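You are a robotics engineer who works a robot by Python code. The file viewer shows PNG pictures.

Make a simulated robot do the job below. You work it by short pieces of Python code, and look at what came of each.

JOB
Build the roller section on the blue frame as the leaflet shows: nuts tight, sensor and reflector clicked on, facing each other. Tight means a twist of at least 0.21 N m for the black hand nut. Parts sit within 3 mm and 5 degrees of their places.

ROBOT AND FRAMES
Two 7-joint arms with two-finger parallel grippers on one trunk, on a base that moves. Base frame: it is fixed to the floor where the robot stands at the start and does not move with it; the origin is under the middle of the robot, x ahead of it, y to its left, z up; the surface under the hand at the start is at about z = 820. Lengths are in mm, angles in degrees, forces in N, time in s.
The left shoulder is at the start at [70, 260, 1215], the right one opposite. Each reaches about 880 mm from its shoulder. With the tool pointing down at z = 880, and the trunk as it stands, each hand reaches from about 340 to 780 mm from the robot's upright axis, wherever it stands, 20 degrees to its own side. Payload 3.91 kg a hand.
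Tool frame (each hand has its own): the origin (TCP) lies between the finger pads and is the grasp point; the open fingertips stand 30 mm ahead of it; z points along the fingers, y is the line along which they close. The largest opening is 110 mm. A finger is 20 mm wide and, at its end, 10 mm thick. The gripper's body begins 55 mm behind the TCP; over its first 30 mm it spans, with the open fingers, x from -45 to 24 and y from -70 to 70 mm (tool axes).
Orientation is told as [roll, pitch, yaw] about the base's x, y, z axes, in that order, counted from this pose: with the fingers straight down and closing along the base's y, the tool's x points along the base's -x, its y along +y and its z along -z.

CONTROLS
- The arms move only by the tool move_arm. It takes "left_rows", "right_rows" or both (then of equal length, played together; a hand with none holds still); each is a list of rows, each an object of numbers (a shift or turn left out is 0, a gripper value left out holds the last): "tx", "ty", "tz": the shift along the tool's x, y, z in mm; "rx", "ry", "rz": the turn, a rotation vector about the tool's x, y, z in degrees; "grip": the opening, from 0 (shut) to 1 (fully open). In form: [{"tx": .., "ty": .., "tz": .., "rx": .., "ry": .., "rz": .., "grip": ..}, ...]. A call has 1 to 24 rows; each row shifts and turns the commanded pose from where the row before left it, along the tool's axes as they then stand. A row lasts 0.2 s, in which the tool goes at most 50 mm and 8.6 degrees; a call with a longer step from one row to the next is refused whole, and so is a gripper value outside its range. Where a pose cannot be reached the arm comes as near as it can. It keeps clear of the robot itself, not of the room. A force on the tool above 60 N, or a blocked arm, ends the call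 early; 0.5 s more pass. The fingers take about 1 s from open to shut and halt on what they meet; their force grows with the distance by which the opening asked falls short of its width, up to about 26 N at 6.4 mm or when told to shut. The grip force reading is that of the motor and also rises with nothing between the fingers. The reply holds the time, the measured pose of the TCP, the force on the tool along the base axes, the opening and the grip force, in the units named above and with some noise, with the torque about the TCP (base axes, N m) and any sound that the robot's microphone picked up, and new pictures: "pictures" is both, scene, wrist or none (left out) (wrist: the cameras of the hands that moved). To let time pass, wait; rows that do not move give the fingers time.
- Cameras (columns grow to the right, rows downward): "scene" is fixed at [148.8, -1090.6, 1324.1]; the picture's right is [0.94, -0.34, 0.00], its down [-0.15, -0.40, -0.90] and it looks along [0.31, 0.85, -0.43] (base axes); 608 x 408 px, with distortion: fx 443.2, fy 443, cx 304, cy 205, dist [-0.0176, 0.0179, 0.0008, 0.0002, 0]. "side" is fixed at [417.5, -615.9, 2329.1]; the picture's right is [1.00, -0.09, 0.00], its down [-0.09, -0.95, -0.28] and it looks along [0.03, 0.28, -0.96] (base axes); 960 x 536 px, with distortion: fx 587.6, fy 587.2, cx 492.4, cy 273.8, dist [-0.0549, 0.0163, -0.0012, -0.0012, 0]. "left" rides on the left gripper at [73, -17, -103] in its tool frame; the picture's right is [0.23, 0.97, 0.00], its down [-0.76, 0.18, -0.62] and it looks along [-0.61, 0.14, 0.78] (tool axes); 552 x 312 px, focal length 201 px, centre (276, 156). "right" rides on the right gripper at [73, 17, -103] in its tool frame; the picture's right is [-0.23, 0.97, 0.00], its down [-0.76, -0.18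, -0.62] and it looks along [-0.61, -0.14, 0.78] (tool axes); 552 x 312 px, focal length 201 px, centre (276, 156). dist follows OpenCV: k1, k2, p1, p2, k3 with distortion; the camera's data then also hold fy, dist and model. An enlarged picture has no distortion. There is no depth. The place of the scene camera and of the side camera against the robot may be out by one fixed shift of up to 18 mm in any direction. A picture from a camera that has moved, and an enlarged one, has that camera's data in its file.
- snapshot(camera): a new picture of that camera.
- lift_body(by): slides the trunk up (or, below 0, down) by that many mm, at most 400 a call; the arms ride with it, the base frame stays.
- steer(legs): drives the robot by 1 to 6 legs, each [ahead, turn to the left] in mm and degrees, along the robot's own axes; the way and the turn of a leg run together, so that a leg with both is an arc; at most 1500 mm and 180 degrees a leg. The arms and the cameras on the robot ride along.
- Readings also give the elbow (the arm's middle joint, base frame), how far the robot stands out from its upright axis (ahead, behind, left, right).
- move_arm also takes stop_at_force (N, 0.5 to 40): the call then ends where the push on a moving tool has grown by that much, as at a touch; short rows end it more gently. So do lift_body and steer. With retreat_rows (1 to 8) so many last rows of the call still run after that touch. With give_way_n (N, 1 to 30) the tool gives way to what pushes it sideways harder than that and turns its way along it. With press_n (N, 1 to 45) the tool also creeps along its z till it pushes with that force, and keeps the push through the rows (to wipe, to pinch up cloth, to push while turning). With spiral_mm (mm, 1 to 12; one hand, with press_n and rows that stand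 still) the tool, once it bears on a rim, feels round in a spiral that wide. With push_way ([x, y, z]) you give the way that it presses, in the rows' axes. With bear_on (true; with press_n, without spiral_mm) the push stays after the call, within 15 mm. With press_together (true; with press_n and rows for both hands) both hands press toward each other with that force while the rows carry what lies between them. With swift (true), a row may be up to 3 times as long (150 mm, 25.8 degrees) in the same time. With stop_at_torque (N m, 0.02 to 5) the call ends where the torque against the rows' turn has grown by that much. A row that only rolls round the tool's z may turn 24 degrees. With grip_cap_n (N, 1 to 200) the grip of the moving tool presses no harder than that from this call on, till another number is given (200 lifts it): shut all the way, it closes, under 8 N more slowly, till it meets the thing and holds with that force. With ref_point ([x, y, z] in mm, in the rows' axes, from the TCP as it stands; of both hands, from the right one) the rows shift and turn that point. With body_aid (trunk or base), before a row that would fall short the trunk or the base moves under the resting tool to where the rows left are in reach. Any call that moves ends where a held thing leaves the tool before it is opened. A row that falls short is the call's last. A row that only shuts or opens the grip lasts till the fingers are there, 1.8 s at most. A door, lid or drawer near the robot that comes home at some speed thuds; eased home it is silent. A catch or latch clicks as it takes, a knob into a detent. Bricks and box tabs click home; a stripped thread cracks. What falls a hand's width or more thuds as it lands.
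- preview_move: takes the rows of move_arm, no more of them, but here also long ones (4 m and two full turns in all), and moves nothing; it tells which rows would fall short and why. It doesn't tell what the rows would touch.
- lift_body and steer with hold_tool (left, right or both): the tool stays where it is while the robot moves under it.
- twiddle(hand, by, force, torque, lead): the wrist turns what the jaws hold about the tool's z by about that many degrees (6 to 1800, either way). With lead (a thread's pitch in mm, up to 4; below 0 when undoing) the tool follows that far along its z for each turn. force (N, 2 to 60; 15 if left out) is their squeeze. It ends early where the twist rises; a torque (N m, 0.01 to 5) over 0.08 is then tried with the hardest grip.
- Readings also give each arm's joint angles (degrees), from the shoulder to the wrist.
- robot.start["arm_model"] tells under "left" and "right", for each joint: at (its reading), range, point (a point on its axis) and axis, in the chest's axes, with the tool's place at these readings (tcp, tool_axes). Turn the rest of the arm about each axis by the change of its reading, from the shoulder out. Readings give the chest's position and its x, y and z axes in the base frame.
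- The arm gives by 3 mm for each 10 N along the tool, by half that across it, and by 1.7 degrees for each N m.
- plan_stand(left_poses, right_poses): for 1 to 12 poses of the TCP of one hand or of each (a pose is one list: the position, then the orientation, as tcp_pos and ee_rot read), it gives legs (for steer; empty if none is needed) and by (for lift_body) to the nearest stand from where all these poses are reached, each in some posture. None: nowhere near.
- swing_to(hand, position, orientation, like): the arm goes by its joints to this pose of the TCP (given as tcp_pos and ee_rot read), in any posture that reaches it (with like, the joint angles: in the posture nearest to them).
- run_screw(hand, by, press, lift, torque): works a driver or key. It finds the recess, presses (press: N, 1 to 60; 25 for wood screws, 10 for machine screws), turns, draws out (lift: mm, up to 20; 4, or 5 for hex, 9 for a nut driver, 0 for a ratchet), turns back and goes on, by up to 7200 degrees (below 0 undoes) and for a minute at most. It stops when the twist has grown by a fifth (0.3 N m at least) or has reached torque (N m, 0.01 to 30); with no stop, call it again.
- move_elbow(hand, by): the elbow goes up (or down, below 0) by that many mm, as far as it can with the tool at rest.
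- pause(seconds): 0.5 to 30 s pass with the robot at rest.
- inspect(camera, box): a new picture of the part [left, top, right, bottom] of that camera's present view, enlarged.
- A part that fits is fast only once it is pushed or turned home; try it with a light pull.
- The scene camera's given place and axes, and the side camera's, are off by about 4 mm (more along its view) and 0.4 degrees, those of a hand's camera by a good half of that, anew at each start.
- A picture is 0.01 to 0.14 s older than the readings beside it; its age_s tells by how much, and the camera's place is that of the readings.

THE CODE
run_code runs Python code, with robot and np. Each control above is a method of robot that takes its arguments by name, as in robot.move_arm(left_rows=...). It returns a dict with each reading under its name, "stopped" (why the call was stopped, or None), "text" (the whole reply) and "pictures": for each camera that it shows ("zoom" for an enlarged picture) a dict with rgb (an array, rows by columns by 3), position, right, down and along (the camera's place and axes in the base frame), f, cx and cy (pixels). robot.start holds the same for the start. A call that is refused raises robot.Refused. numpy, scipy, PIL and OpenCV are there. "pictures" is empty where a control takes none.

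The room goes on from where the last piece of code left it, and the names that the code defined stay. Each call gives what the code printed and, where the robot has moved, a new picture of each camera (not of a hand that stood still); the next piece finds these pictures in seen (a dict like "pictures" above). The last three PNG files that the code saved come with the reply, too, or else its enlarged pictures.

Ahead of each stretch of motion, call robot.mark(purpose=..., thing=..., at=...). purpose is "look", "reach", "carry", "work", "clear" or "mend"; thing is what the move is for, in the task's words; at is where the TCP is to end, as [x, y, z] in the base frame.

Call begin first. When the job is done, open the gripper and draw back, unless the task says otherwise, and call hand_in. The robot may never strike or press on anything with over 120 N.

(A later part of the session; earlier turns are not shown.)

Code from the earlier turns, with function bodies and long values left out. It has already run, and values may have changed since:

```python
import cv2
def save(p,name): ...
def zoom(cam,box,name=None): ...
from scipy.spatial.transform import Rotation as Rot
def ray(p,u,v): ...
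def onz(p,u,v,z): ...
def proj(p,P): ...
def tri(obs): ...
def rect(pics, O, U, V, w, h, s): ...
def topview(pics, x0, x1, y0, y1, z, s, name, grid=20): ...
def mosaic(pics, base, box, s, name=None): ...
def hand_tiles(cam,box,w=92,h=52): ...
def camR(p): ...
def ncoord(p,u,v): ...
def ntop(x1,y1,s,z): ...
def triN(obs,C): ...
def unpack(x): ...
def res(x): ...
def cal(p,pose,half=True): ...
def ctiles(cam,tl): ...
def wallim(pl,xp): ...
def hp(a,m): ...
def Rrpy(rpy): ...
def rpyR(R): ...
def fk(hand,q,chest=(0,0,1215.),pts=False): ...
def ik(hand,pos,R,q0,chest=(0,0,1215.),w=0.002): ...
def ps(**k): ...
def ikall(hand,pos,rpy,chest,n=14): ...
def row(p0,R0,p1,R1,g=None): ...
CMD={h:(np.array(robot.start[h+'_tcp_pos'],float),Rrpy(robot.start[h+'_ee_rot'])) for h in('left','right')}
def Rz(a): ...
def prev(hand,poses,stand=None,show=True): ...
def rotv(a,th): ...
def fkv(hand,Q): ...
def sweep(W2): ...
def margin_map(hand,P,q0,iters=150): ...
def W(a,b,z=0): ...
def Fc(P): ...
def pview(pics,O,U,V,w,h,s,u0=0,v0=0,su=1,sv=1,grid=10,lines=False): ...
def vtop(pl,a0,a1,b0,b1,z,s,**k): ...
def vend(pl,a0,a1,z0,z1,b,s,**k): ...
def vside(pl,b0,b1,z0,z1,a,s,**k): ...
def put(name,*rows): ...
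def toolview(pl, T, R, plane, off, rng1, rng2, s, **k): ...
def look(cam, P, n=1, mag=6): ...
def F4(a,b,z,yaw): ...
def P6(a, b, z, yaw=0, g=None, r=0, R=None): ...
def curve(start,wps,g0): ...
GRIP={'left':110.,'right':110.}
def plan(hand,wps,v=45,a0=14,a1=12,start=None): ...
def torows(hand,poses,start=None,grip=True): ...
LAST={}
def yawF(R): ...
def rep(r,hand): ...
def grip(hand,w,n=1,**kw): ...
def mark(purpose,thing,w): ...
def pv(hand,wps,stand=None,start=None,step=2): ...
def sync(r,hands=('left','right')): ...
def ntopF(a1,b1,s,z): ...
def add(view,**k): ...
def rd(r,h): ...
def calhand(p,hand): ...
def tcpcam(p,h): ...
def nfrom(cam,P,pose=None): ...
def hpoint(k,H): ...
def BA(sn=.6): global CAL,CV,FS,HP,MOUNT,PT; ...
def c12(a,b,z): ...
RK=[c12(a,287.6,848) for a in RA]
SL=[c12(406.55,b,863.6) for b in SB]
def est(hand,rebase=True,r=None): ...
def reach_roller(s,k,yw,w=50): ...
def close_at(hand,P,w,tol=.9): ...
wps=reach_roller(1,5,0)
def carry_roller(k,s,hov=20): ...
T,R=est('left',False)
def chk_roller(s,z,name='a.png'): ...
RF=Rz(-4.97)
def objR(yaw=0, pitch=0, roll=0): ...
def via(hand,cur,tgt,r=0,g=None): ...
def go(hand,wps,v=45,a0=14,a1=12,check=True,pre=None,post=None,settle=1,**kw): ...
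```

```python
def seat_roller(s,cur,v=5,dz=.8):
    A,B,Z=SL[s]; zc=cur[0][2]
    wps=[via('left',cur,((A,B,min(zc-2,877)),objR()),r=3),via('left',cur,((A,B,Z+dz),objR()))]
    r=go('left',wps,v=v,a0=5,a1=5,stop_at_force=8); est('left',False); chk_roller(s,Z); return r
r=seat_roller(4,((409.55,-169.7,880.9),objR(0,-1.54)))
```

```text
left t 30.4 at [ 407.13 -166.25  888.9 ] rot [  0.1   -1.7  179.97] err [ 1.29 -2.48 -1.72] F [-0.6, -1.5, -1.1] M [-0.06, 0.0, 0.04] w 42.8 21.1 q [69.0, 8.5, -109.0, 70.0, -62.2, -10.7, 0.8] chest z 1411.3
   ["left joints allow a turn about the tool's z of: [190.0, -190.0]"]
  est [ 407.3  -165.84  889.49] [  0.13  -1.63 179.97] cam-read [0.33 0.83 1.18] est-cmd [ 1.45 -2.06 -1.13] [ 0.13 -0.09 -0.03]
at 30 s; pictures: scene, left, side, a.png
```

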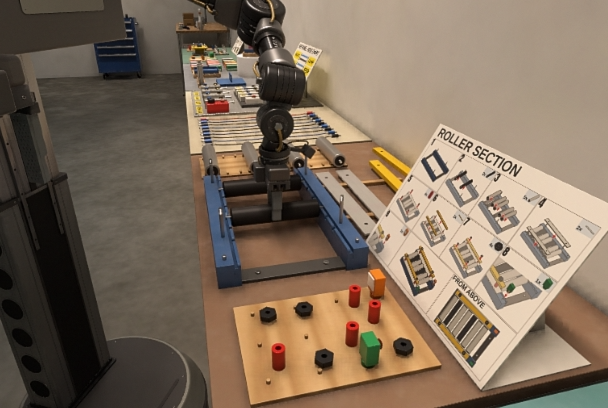

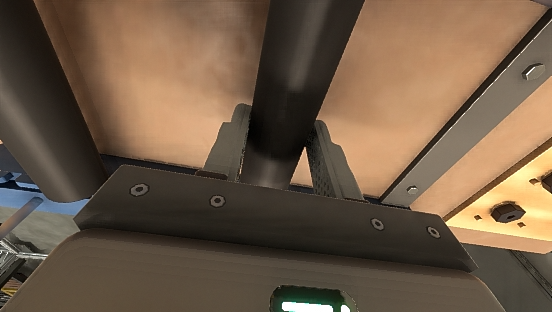

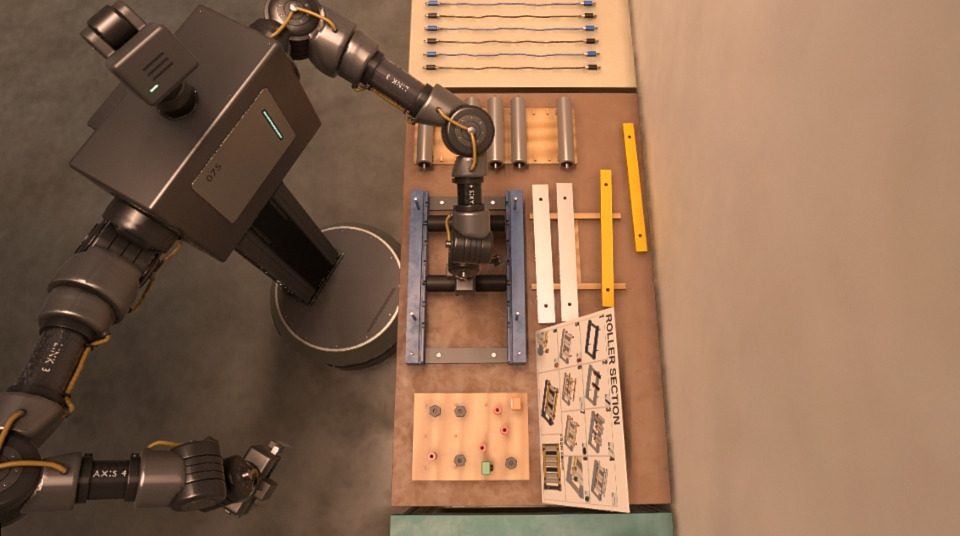

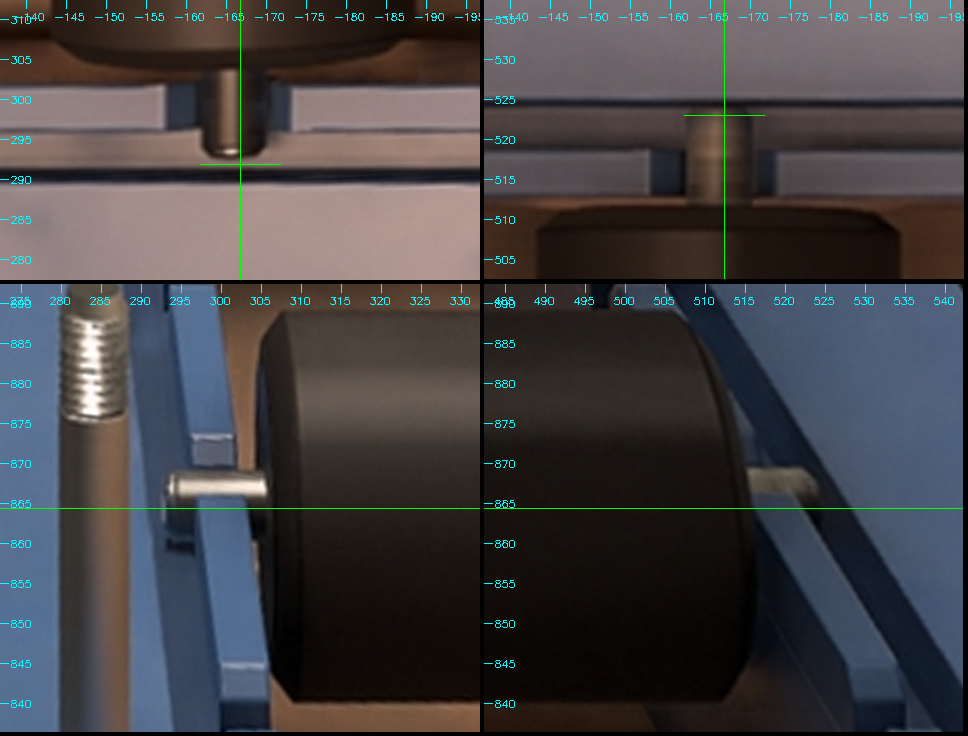

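```python
def rebase(hand,gp=1.,gr=0.3):
    T,R=est(hand,False); p,Rc=CMD[hand]
    CMD[hand]=(p+gp*(T-p),Rc@Rot.from_rotvec(gr*Rot.from_matrix(Rc.T@R).as_rotvec()).as_matrix())
def fetch_roller(s,k,w=50,thing='grey roller'):
    A,B,Z=SL[s]; a,b,z=RK[k]
    mark('clear','roller',CMD['left'][0]); grip('left',w); rebase('left')
    p,R=CMD['left']; up=dict(p=p+[0,0,936-p[2]],R=R,g=w,r=10)
    mid=P6(max(A*.6+a*.4,400),B*.6+b*.4,985,150,r=120,g=58)
    wps=[up,mid,P6(a,b-.005*(b-B),960,90,r=45),P6(a,b-.005*(b-B),z+21.5,90)]
    mark('reach',thing,wps[-1]); go('left',wps); rebase('left')
    grip('left',0); rebase('left',0,0)
def bring_roller(k,s,thing='grey roller'):
    mark('carry',thing,P6(*(SL[s]+[0,0,22])))
    p=Fc(CMD['left'][0]); wps=carry_roller(k,s,22); A,B,Z=SL[s]
    wps[0]=P6(p[0],p[1],955,90,r=45)
    d=np.array([-(RK[k][1]-p[1]),.005*(p[1]-B),0])
    d[0]=(RK[k][1]-p[1])
    for w_ in wps[2:]: w_['p']=w_['p']+W(*d)
    go('left',wps); T,R=est('left',False); chk_roller(s,T[2]-(p[2]-RK[k][2])); print('plane z',T[2]-(p[2]-RK[k][2]))
fetch_roller(4,0)
```

```text
left t 31.0 at [ 405.17 -165.62  887.3 ] rot [ -0.1   -1.5  179.87] err [-0.68 -1.85 -3.32] F [0.9, 0.2, -0.3] M [0.0, 0.0, -0.01] w 50.0 0.1 q [68.9, 8.4, -109.1, 69.8, -62.3, -10.7, 0.8] chest z 1411.3
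   ['left_mean force: [-0.06, -0.17, -0.37]', 'right_mean force: [-0.19, 0.02, -0.24]', "left joints allow a turn about the tool's z of: [190.0, -190.0]"]
  est [ 406.18 -165.06  888.  ] [ -0.09  -1.45 179.93] cam-read [2.03 1.12 1.4 ] est-cmd [ 0.34 -1.29 -2.62] [-0.09  0.09 -0.07]
left t 35.7 at [287.26 284.16 868.7 ] rot [-0.2  -0.4  90.17] err [-1.19  1.59 -0.65] F [0.4, -0.4, -0.4] M [0.02, -0.01, -0.03] w 56.9 0.1 q [49.4, 72.1, -122.8, 118.5, -23.0, -38.6, -126.2] chest z 1412.7
   ["left joints allow a turn about the tool's z of: [50.0, -300.0]"]
  est [287.48 283.82 869.53] [-0.15 -0.35 90.13] cam-read [ 0.44 -0.67  1.65] est-cmd [-0.97  1.25  0.18] [-0.15 -0.35  0.13]
left t 36.8 at [287.35 284.26 868.6 ] rot [-0.1  -0.4  90.07] err [-0.13  0.44 -0.93] F [-1.4, 0.9, 1.2] M [0.17, 0.07, 0.11] w 42.8 25.7 q [49.5, 72.1, -122.7, 118.4, -23.1, -38.5, -126.1] chest z 1412.7
   ['left_mean force: [0.11, 0.07, 0.29]', 'right_mean force: [0.05, -0.02, 0.16]', "left joints allow a turn about the tool's z of: [50.0, -300.0]"]
  est [287.58 283.94 869.39] [-0.06 -0.35 90.11] cam-read [ 0.45 -0.64  1.59] est-cmd [ 0.09  0.12 -0.13] [-0.02 -0.25  0.07]
at 37 s; pictures: scene, left, side
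```

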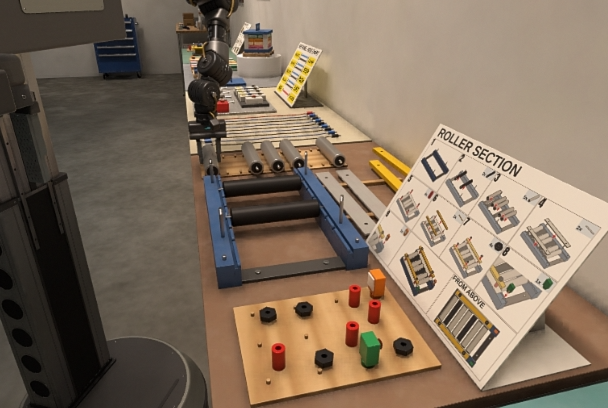

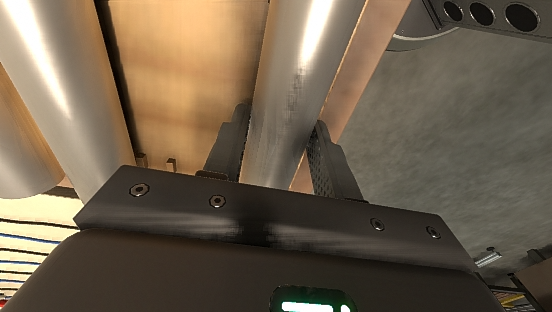

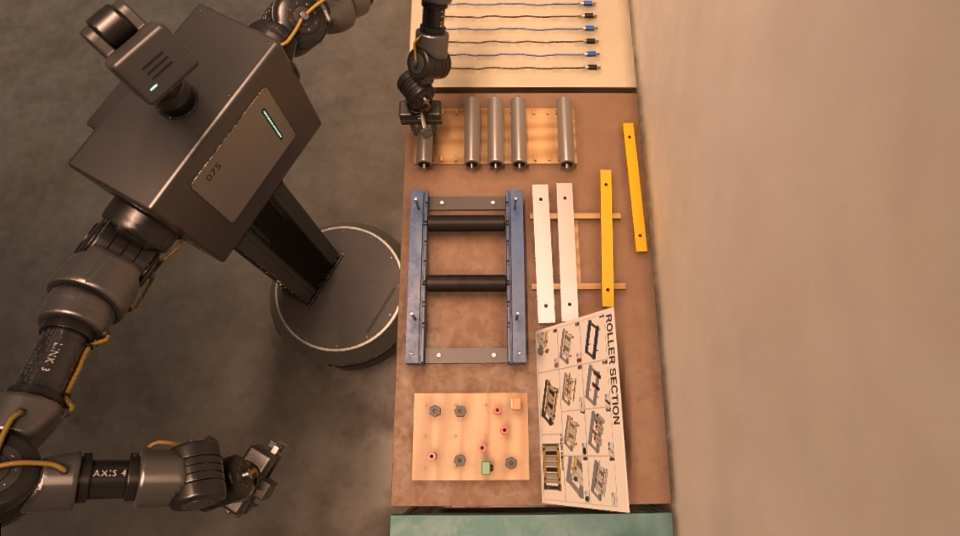

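```python
bring_roller(0,0)
```

```text
left t 40.9 at [408.9   55.83 908.4 ] rot [   0.      0.1  -179.93] err [0.58 1.42 0.31] F [-0.2, 0.2, -3.3] M [0.02, 0.02, -0.03] w 42.8 25.7 q [67.2, 42.2, -108.9, 105.4, -60.4, -25.0, -1.7] chest z 1410.2
   ["left joints allow a turn about the tool's z of: [180.0, -180.0]"]
  est [409.04  55.5  908.29] [ -0.04   0.09 179.95] cam-read [ 0.28 -0.66 -0.22] est-cmd [0.72 1.09 0.2 ] [-0.04  0.09 -0.05]
plane z 886.6114717174718
at 41 s; pictures: scene, left, side, a.png
```

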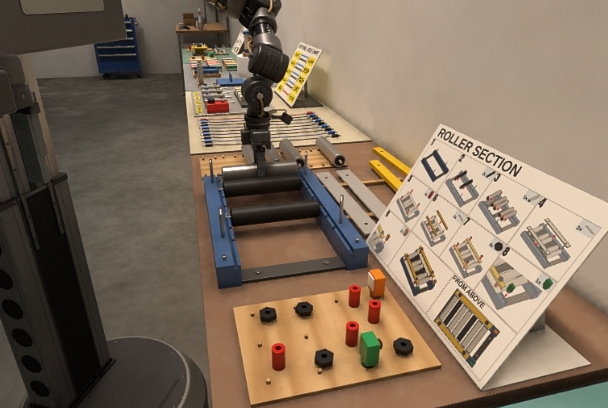

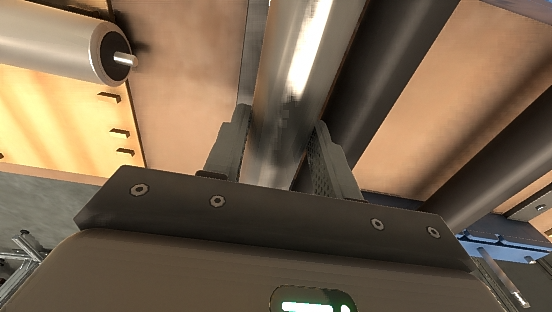

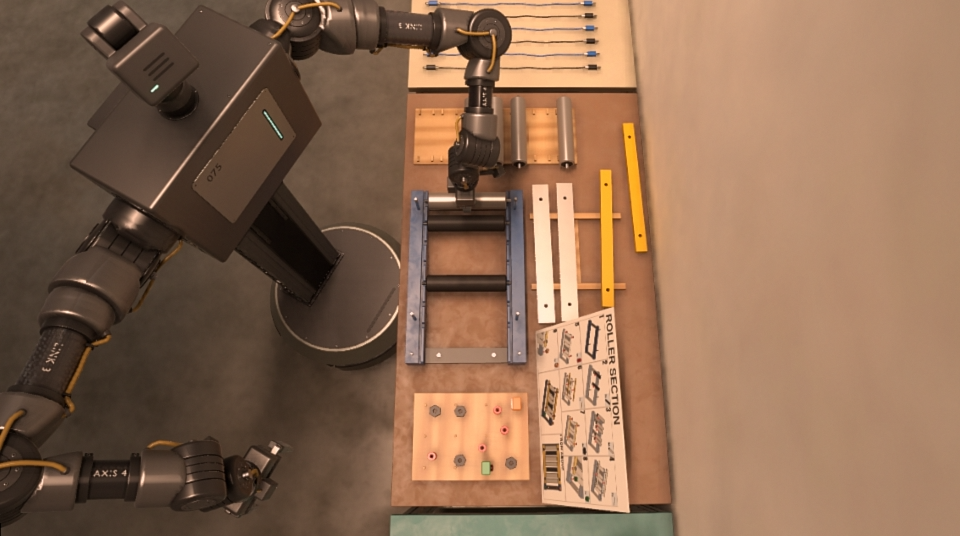

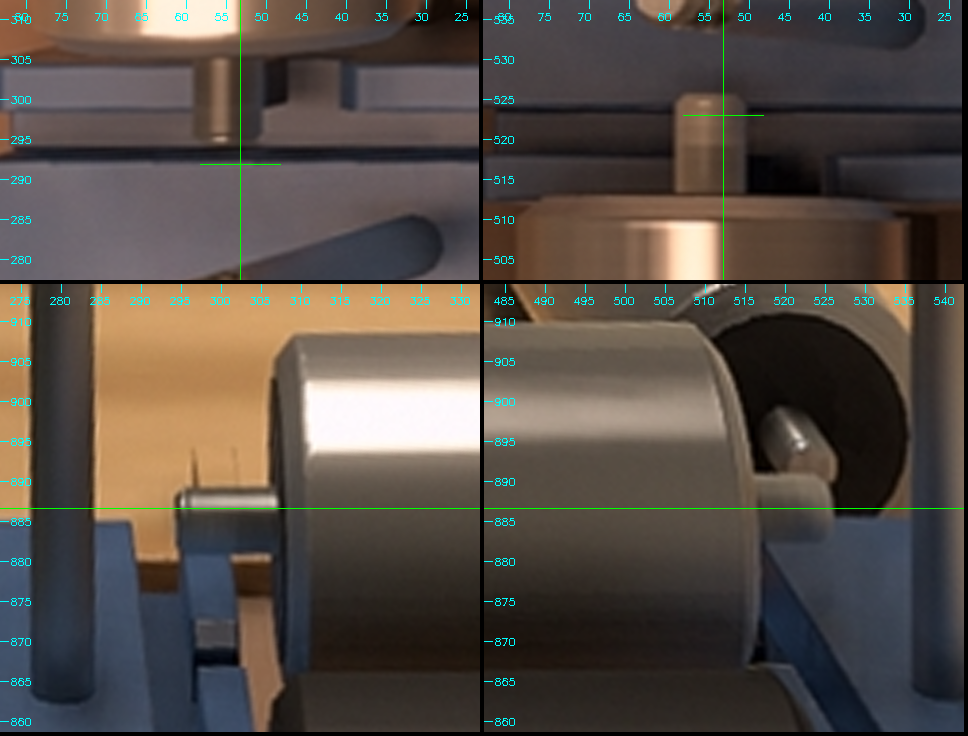

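```python
r=seat_roller(0,((409.9,55.5,884.95),objR(0,-.42)))
```

```text
left t 42.3 at [406.33  53.1  888.6 ] rot [ -0.2   -0.5  179.97] err [0.42 0.93 0.56] F [2.0, 2.4, -2.6] M [0.02, -0.03, -0.06] w 42.8 26.0 q [65.0, 40.9, -109.1, 102.2, -58.4, -25.1, -3.7] chest z 1410.2
   ["left joints allow a turn about the tool's z of: [180.0, -180.0]"]
  est [406.28  52.78 888.02] [  -0.23   -0.45 -179.97] cam-read [-0.1  -0.64 -1.17] est-cmd [ 0.37  0.61 -0.02] [  -0.23   -0.03 -359.97]
at 42 s; pictures: scene, left, side, a.png
```

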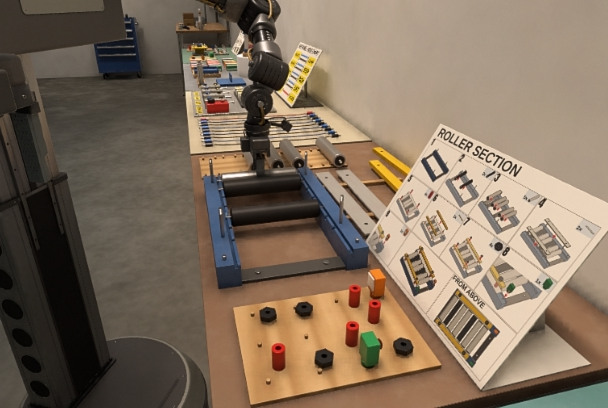

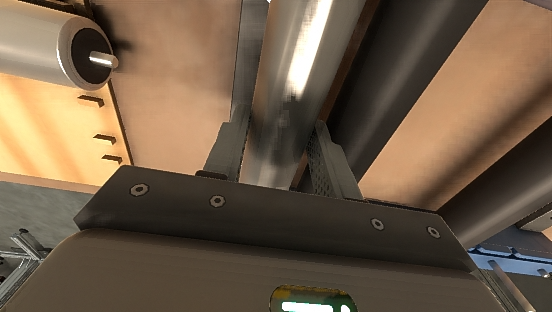

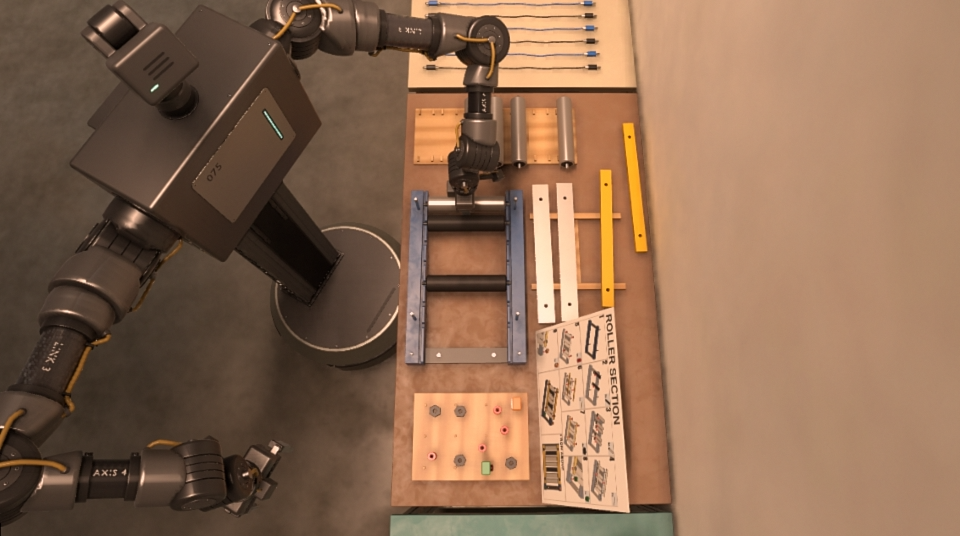

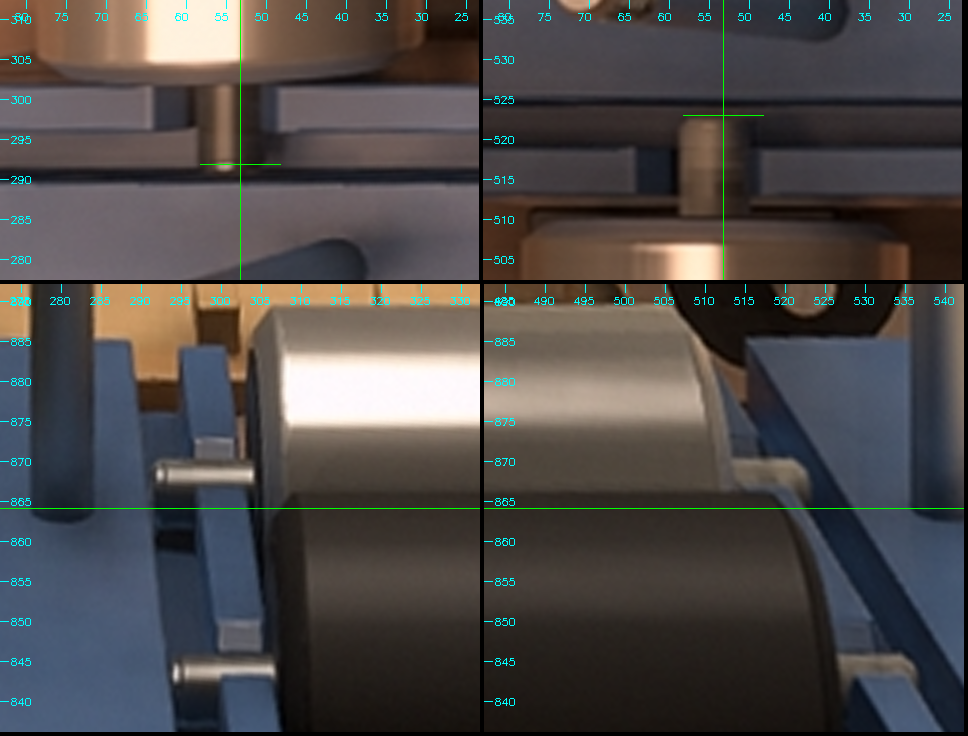

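```python
def bring_roller(k,s,thing='grey roller'):
    mark('carry',thing,P6(*(SL[s]+[0,0,22])))
    p=Fc(CMD['left'][0]); wps=carry_roller(k,s,22); A,B,Z=SL[s]
    wps[0]=P6(p[0],p[1],955,90,r=45)
    d=np.array([RK[k][1]-p[1]-1.5,.004*(p[1]-B),0])
    for w_ in wps[2:]: w_['p']=w_['p']+W(*d)
    go('left',wps); T,R=est('left',False); chk_roller(s,T[2]-(p[2]-RK[k][2])); print('plane z',T[2]-(p[2]-RK[k][2]),SL[s])
fetch_roller(0,2,46.5)
chk_roller(0,SL[0][2],'b.png')
```

```text
left t 43.1 at [406.33  53.1  889.  ] rot [   0.     -0.6  -179.93] err [0.42 0.93 0.96] F [0.7, 2.7, -0.1] M [0.09, 0.0, -0.01] w 46.0 0.0 q [65.0, 41.1, -108.9, 102.2, -58.2, -24.9, -4.0] chest z 1411.2
   ['left_mean force: [0.15, 2.41, -1.58]', 'right_mean force: [0.28, -0.11, 0.0]', "left joints allow a turn about the tool's z of: [180.0, -180.0]"]
  est [406.56  52.41 888.66] [  -0.01   -0.55 -179.92] cam-read [ 0.46 -1.39 -0.67] est-cmd [0.65 0.23 0.62] [  -0.01   -0.13 -359.92]
left t 47.4 at [418.23 284.4  870.5 ] rot [-0.1  -0.1  89.97] err [-1.75  0.85  0.72] F [-0.1, 0.3, -1.3] M [-0.03, 0.03, -0.06] w 57.8 0.1 q [62.5, 69.6, -120.8, 101.7, -34.8, -19.0, -126.2] chest z 1411.4
   ["left joints allow a turn about the tool's z of: [50.0, -300.0]"]
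  est [419.15 283.78 870.84] [-0.05 -0.04 89.94] cam-read [ 1.83 -1.25  0.69] est-cmd [-0.83  0.23  1.07] [-0.05 -0.04 -0.06]
left t 49.0 at [418.24 284.3  870.4 ] rot [-0.1  -0.1  89.97] err [-0.91  0.53 -0.44] F [-0.7, 2.2, -0.1] M [-0.01, 0.07, 0.01] w 42.8 25.8 q [62.4, 69.6, -120.7, 101.6, -34.8, -19.0, -126.1] chest z 1411.4
   ['left_mean force: [-0.2, 0.17, 0.57]', 'right_mean force: [0.08, -0.09, -0.05]', "left joints allow a turn about the tool's z of: [50.0, -300.0]"]
  est [419.2  283.65 870.75] [-0.06 -0.06 89.96] cam-read [ 1.92 -1.32  0.71] est-cmd [ 0.05 -0.13 -0.09] [-0.04 -0.04 -0.02]
at 49 s; pictures: scene, left, side, b.png
```

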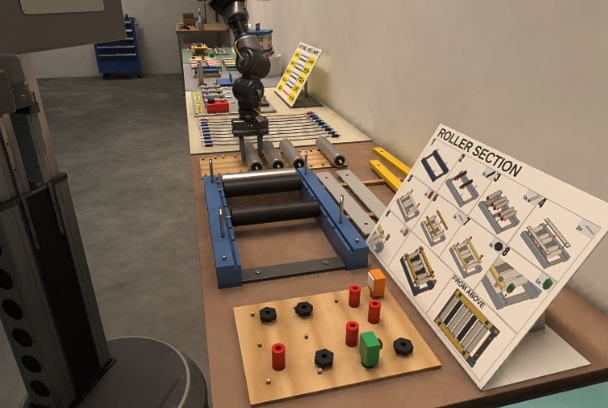

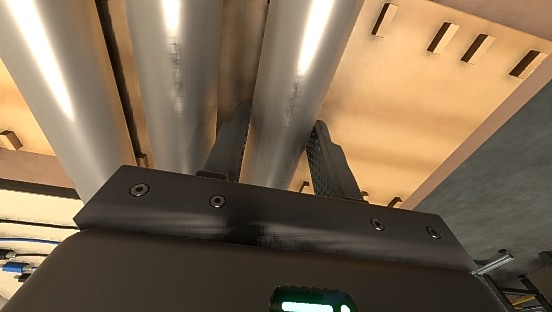

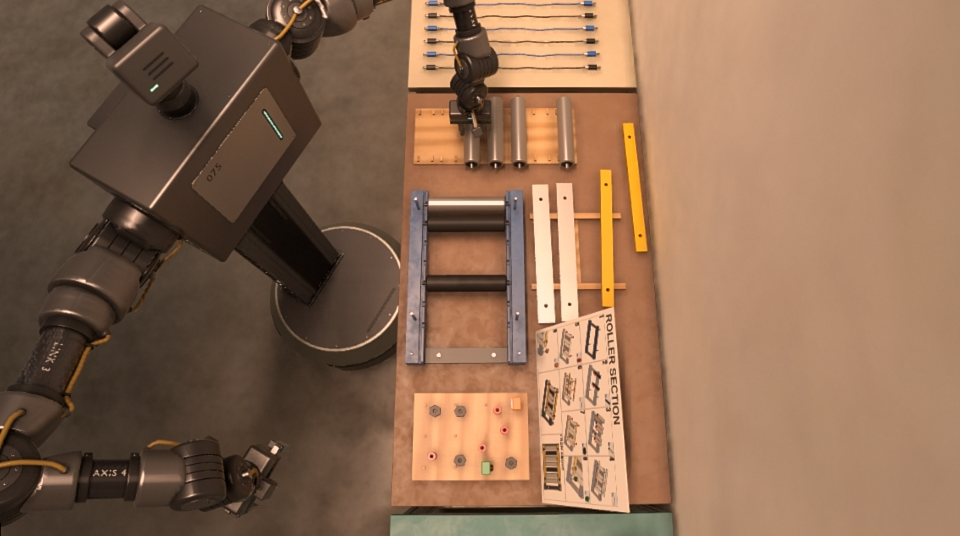

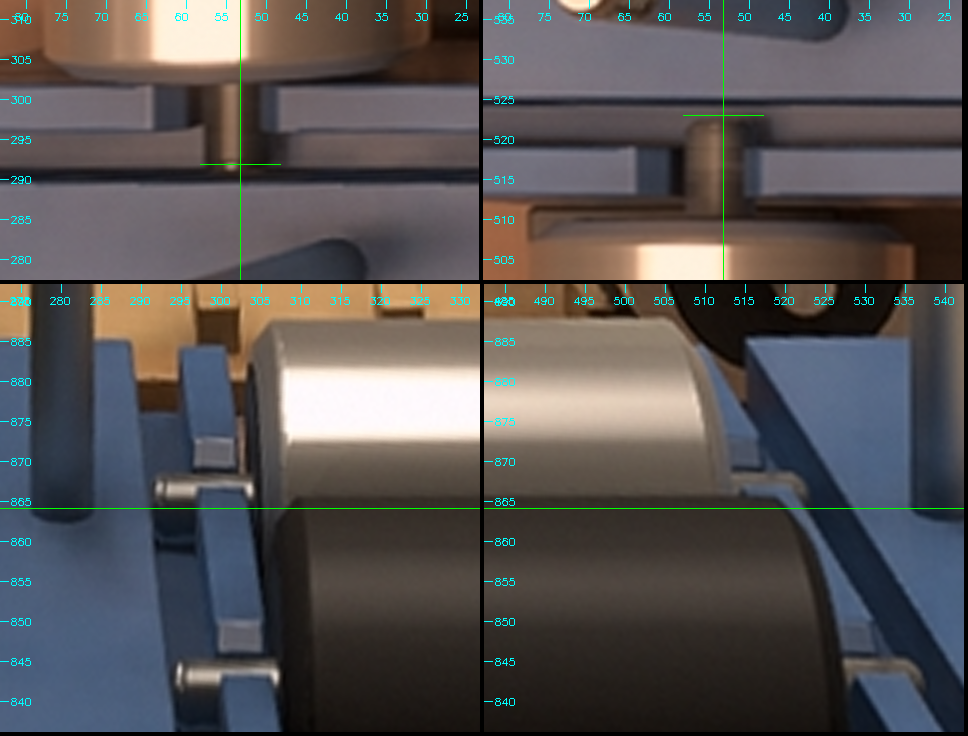

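```python
bring_roller(2,2)
```

```text
left t 53.4 at [408.45 -55.62 906.7 ] rot [  0.     0.1  179.97] err [ 1.69 -0.25 -1.51] F [-0.1, 0.2, -3.4] M [-0.02, 0.0, 0.01] w 42.8 26.2 q [69.2, 25.7, -107.9, 93.2, -63.8, -20.2, 4.8] chest z 1411.6
   ["left joints allow a turn about the tool's z of: [190.0, -170.0]"]
  est [408.16 -56.27 907.73] [  0.01   0.1  179.98] cam-read [-0.6  -1.3   2.07] est-cmd [ 1.39 -0.9  -0.48] [ 0.01  0.1  -0.02]
plane z 885.1652800031299 [407.34 -56.74 864.21]
at 53 s; pictures: scene, left, side, a.png
```

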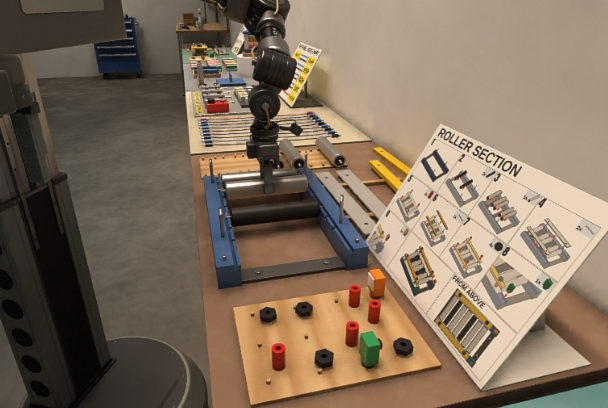

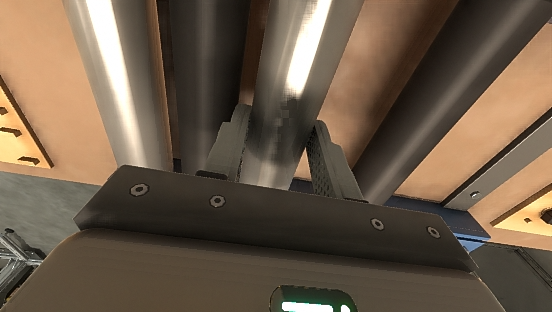

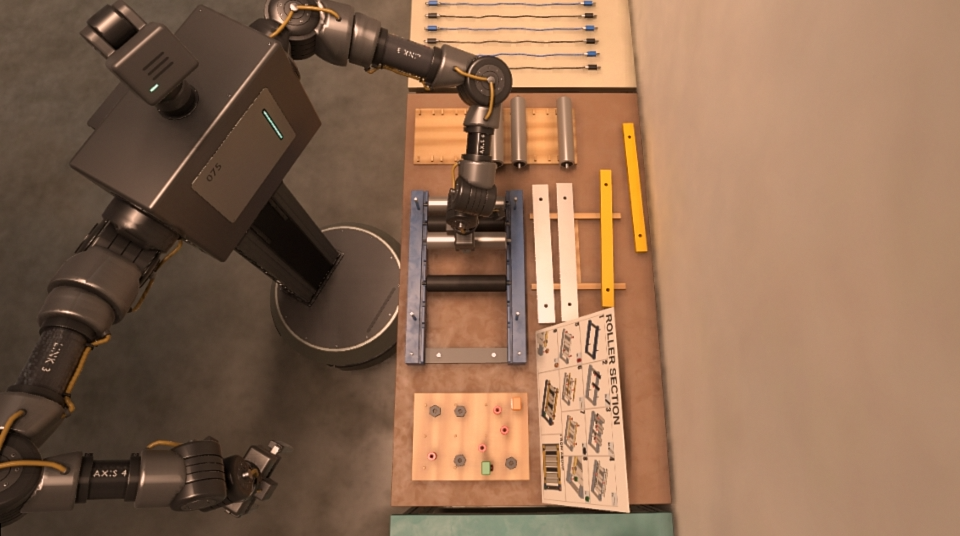

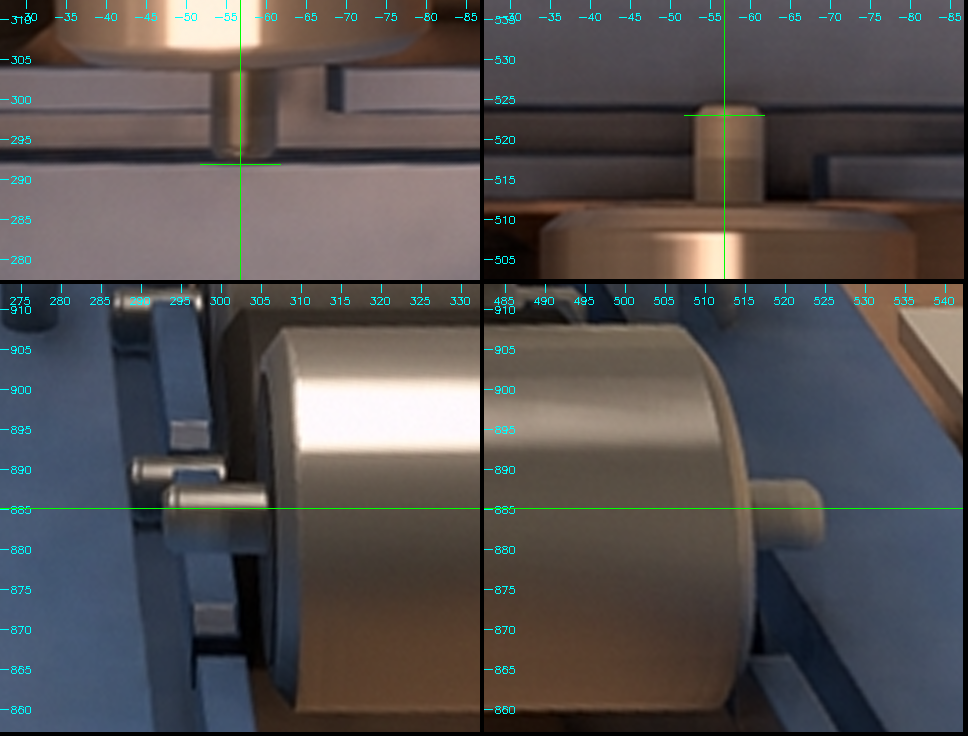

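```python
r=seat_roller(2,((408.5,-56.8,883.9),objR(0,-.15)),dz=.6)
```

```text
left t 54.8 at [407.51 -57.51 887.8 ] rot [ -0.1    0.1  179.97] err [ 1.85 -2.2  -1.33] F [-1.1, 2.4, -2.3] M [0.08, -0.02, 0.07] w 42.8 26.1 q [67.2, 24.7, -108.4, 90.0, -61.8, -20.7, 2.4] chest z 1411.6
   ["left joints allow a turn about the tool's z of: [190.0, -180.0]"]
  est [407.19 -57.58 887.78] [ -0.1    0.06 179.97] cam-read [-0.66 -0.13 -0.05] est-cmd [ 1.52 -2.26 -1.35] [-0.1   0.21 -0.03]
at 55 s; pictures: scene, left, side, a.png
```

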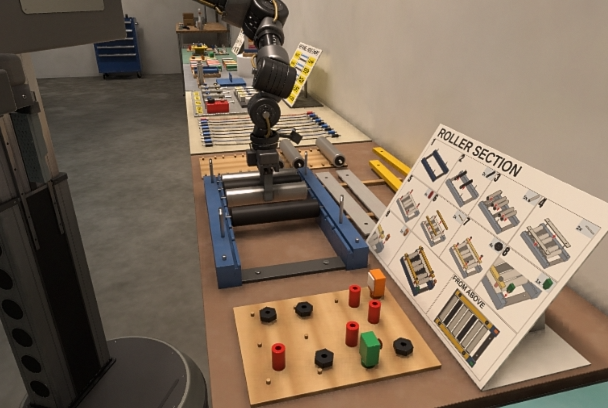

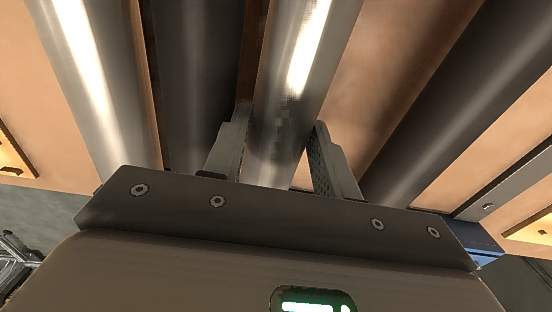

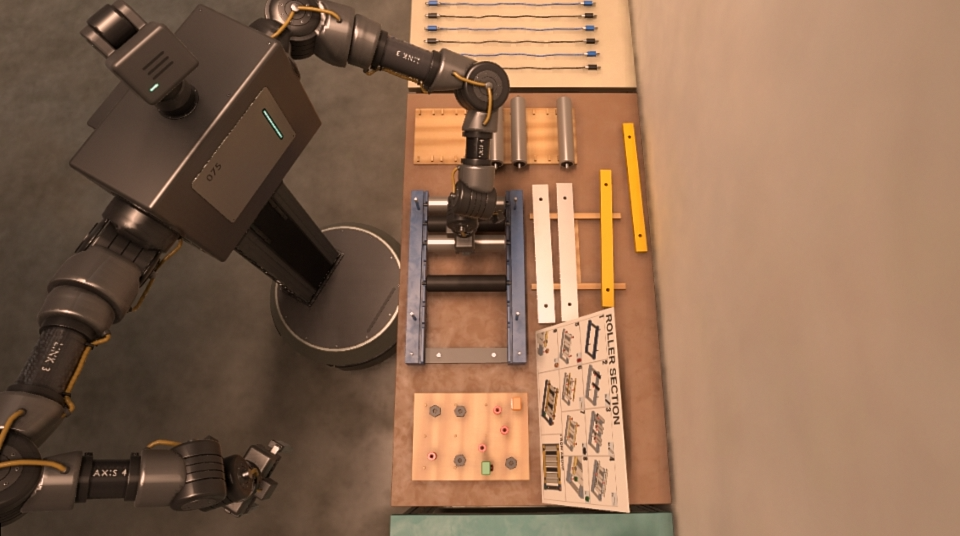

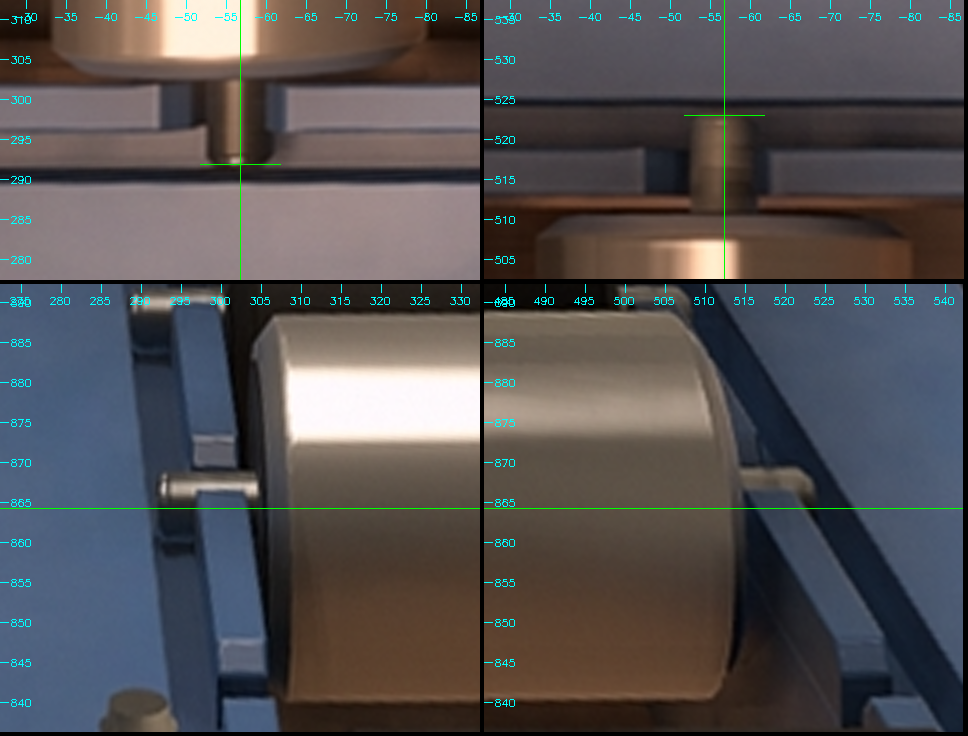

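```python
fetch_roller(2,3,46.3)
assert 41<LAST['r']['left_width']<44
bring_roller(3,3)
```

```text
left t 55.8 at [406.81 -57.47 888.2 ] rot [ -0.2    0.2  179.97] err [ 1.14 -2.16 -0.93] F [-0.5, -0.3, 0.1] M [-0.01, 0.0, 0.0] w 45.9 0.0 q [67.2, 24.6, -108.4, 89.8, -61.8, -20.6, 2.4] chest z 1411.6
   ['left_mean force: [0.16, 1.28, -0.44]', 'right_mean force: [-0.11, -0.3, -0.01]', "left joints allow a turn about the tool's z of: [190.0, -180.0]"]
  est [407.06 -57.63 888.51] [ -0.15   0.12 179.99] cam-read [ 0.51 -0.32  0.63] est-cmd [ 1.4  -2.32 -0.61] [-0.15  0.27 -0.01]
left t 59.9 at [486.35 286.01 867.5 ] rot [ 0.5   0.   90.07] err [ 0.41  3.07 -2.49] F [0.1, 0.3, -0.5] M [0.0, -0.02, -0.01] w 57.5 0.0 q [66.6, 65.0, -122.2, 88.6, -36.5, -8.2, -128.6] chest z 1412.0
   ["left joints allow a turn about the tool's z of: [50.0, -310.0]"]
  est [484.95 285.44 868.2 ] [ 0.45  0.01 90.09] cam-read [-2.8  -1.14  1.4 ] est-cmd [-0.99  2.5  -1.79] [0.45 0.01 0.09]
left t 61.1 at [486.78 285.65 867.6 ] rot [ 0.3   0.   90.07] err [ 1.83  0.21 -0.6 ] F [-0.2, 0.1, 0.0] M [0.03, 0.0, -0.07] w 42.8 26.5 q [66.6, 64.9, -122.1, 88.6, -36.4, -8.3, -128.6] chest z 1412.0
   ['left_mean force: [-0.05, 0.09, 0.41]', 'right_mean force: [0.05, -0.13, -0.03]', "left joints allow a turn about the tool's z of: [50.0, -310.0]"]
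  est [485.38 285.06 868.29] [ 0.32  0.01 90.1 ] cam-read [-2.8  -1.16  1.37] est-cmd [ 0.43 -0.38  0.09] [0.19 0.01 0.07]
left t 65.4 at [ 407.16 -109.94  908.6 ] rot [  0.1    0.2  179.87] err [2.1  0.21 0.33] F [-1.3, -0.7, -2.9] M [-0.01, 0.07, -0.02] w 42.8 25.4 q [70.4, 17.6, -108.6, 85.0, -63.7, -16.7, 5.5] chest z 1412.8
   ["left joints allow a turn about the tool's z of: [190.0, -170.0]"]
  est [ 407.48 -110.37  908.76] [  0.09   0.18 179.9 ] cam-read [ 0.64 -0.85  0.32] est-cmd [ 2.43 -0.22  0.49] [ 0.09  0.18 -0.1 ]
plane z 889.0503675658393 [ 407.35 -111.74  864.27]
at 65 s; pictures: scene, left, side, a.png
```

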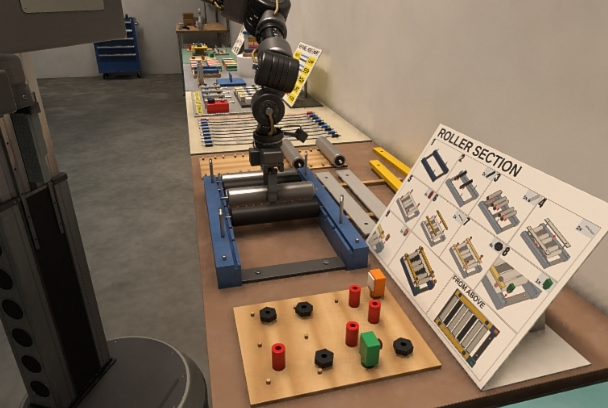

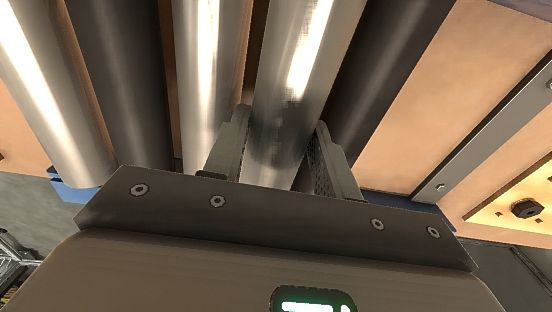

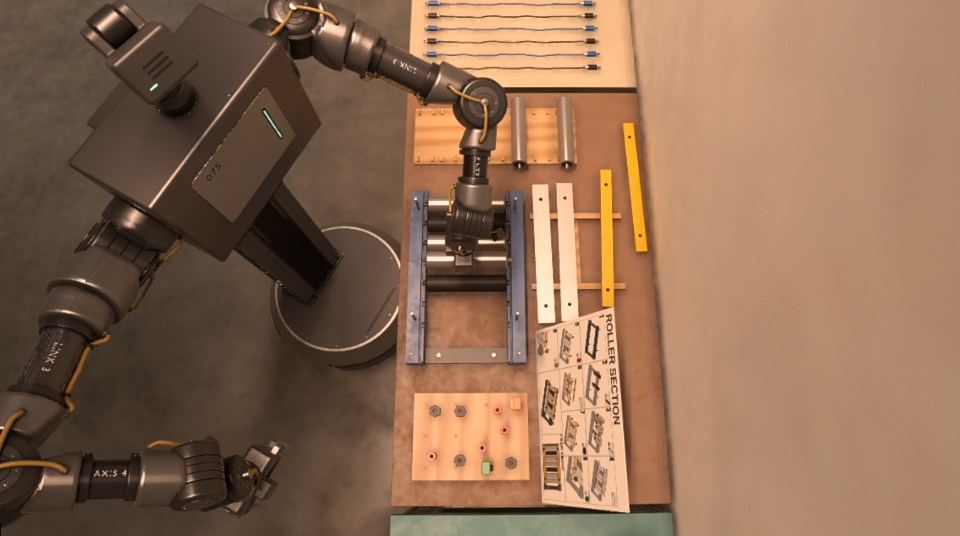

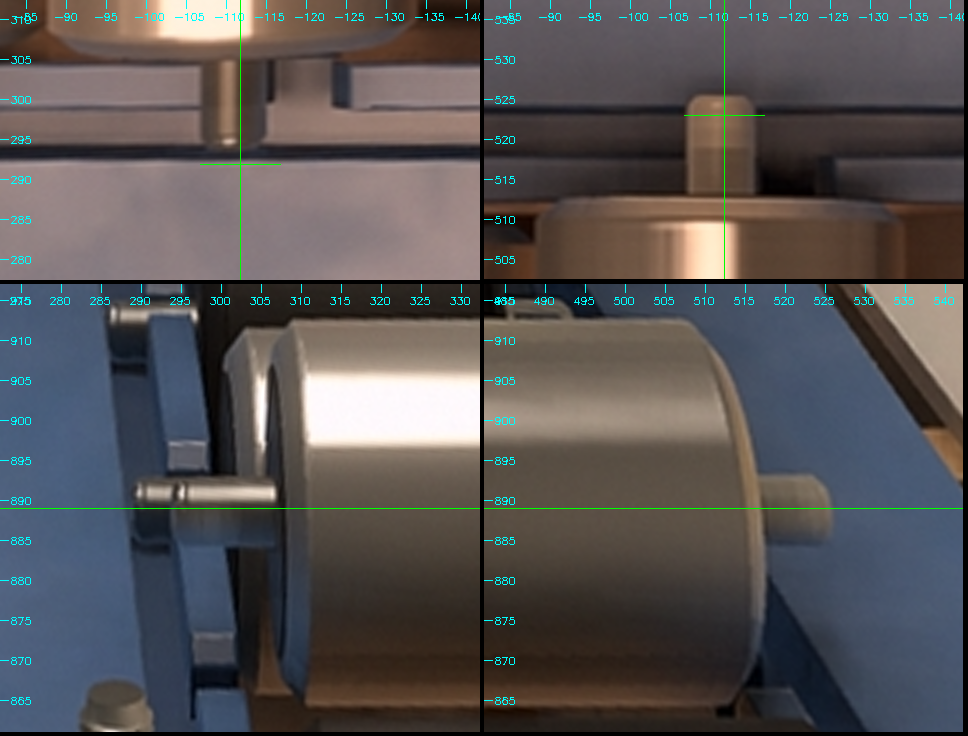

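```python
r=seat_roller(3,((409.6,-111.0,888.5),objR(-.08,0)),dz=.8)
```

```text
left t 67.0 at [ 404.52 -110.77  884.6 ] rot [   0.      0.   -179.73] err [ 1.72  0.12 -0.25] F [0.3, -0.4, -3.6] M [-0.02, 0.04, 0.0] w 42.8 25.6 q [68.0, 16.4, -109.3, 81.3, -61.4, -17.2, 3.3] chest z 1412.8
   ["left joints allow a turn about the tool's z of: [190.0, -180.0]"]
  est [ 404.48 -111.49  884.29] [   0.06    0.02 -179.75] cam-read [-0.07 -1.43 -0.62] est-cmd [ 1.69 -0.59 -0.56] [0.06 0.02 0.17]
at 67 s; pictures: scene, left, side, a.png
```

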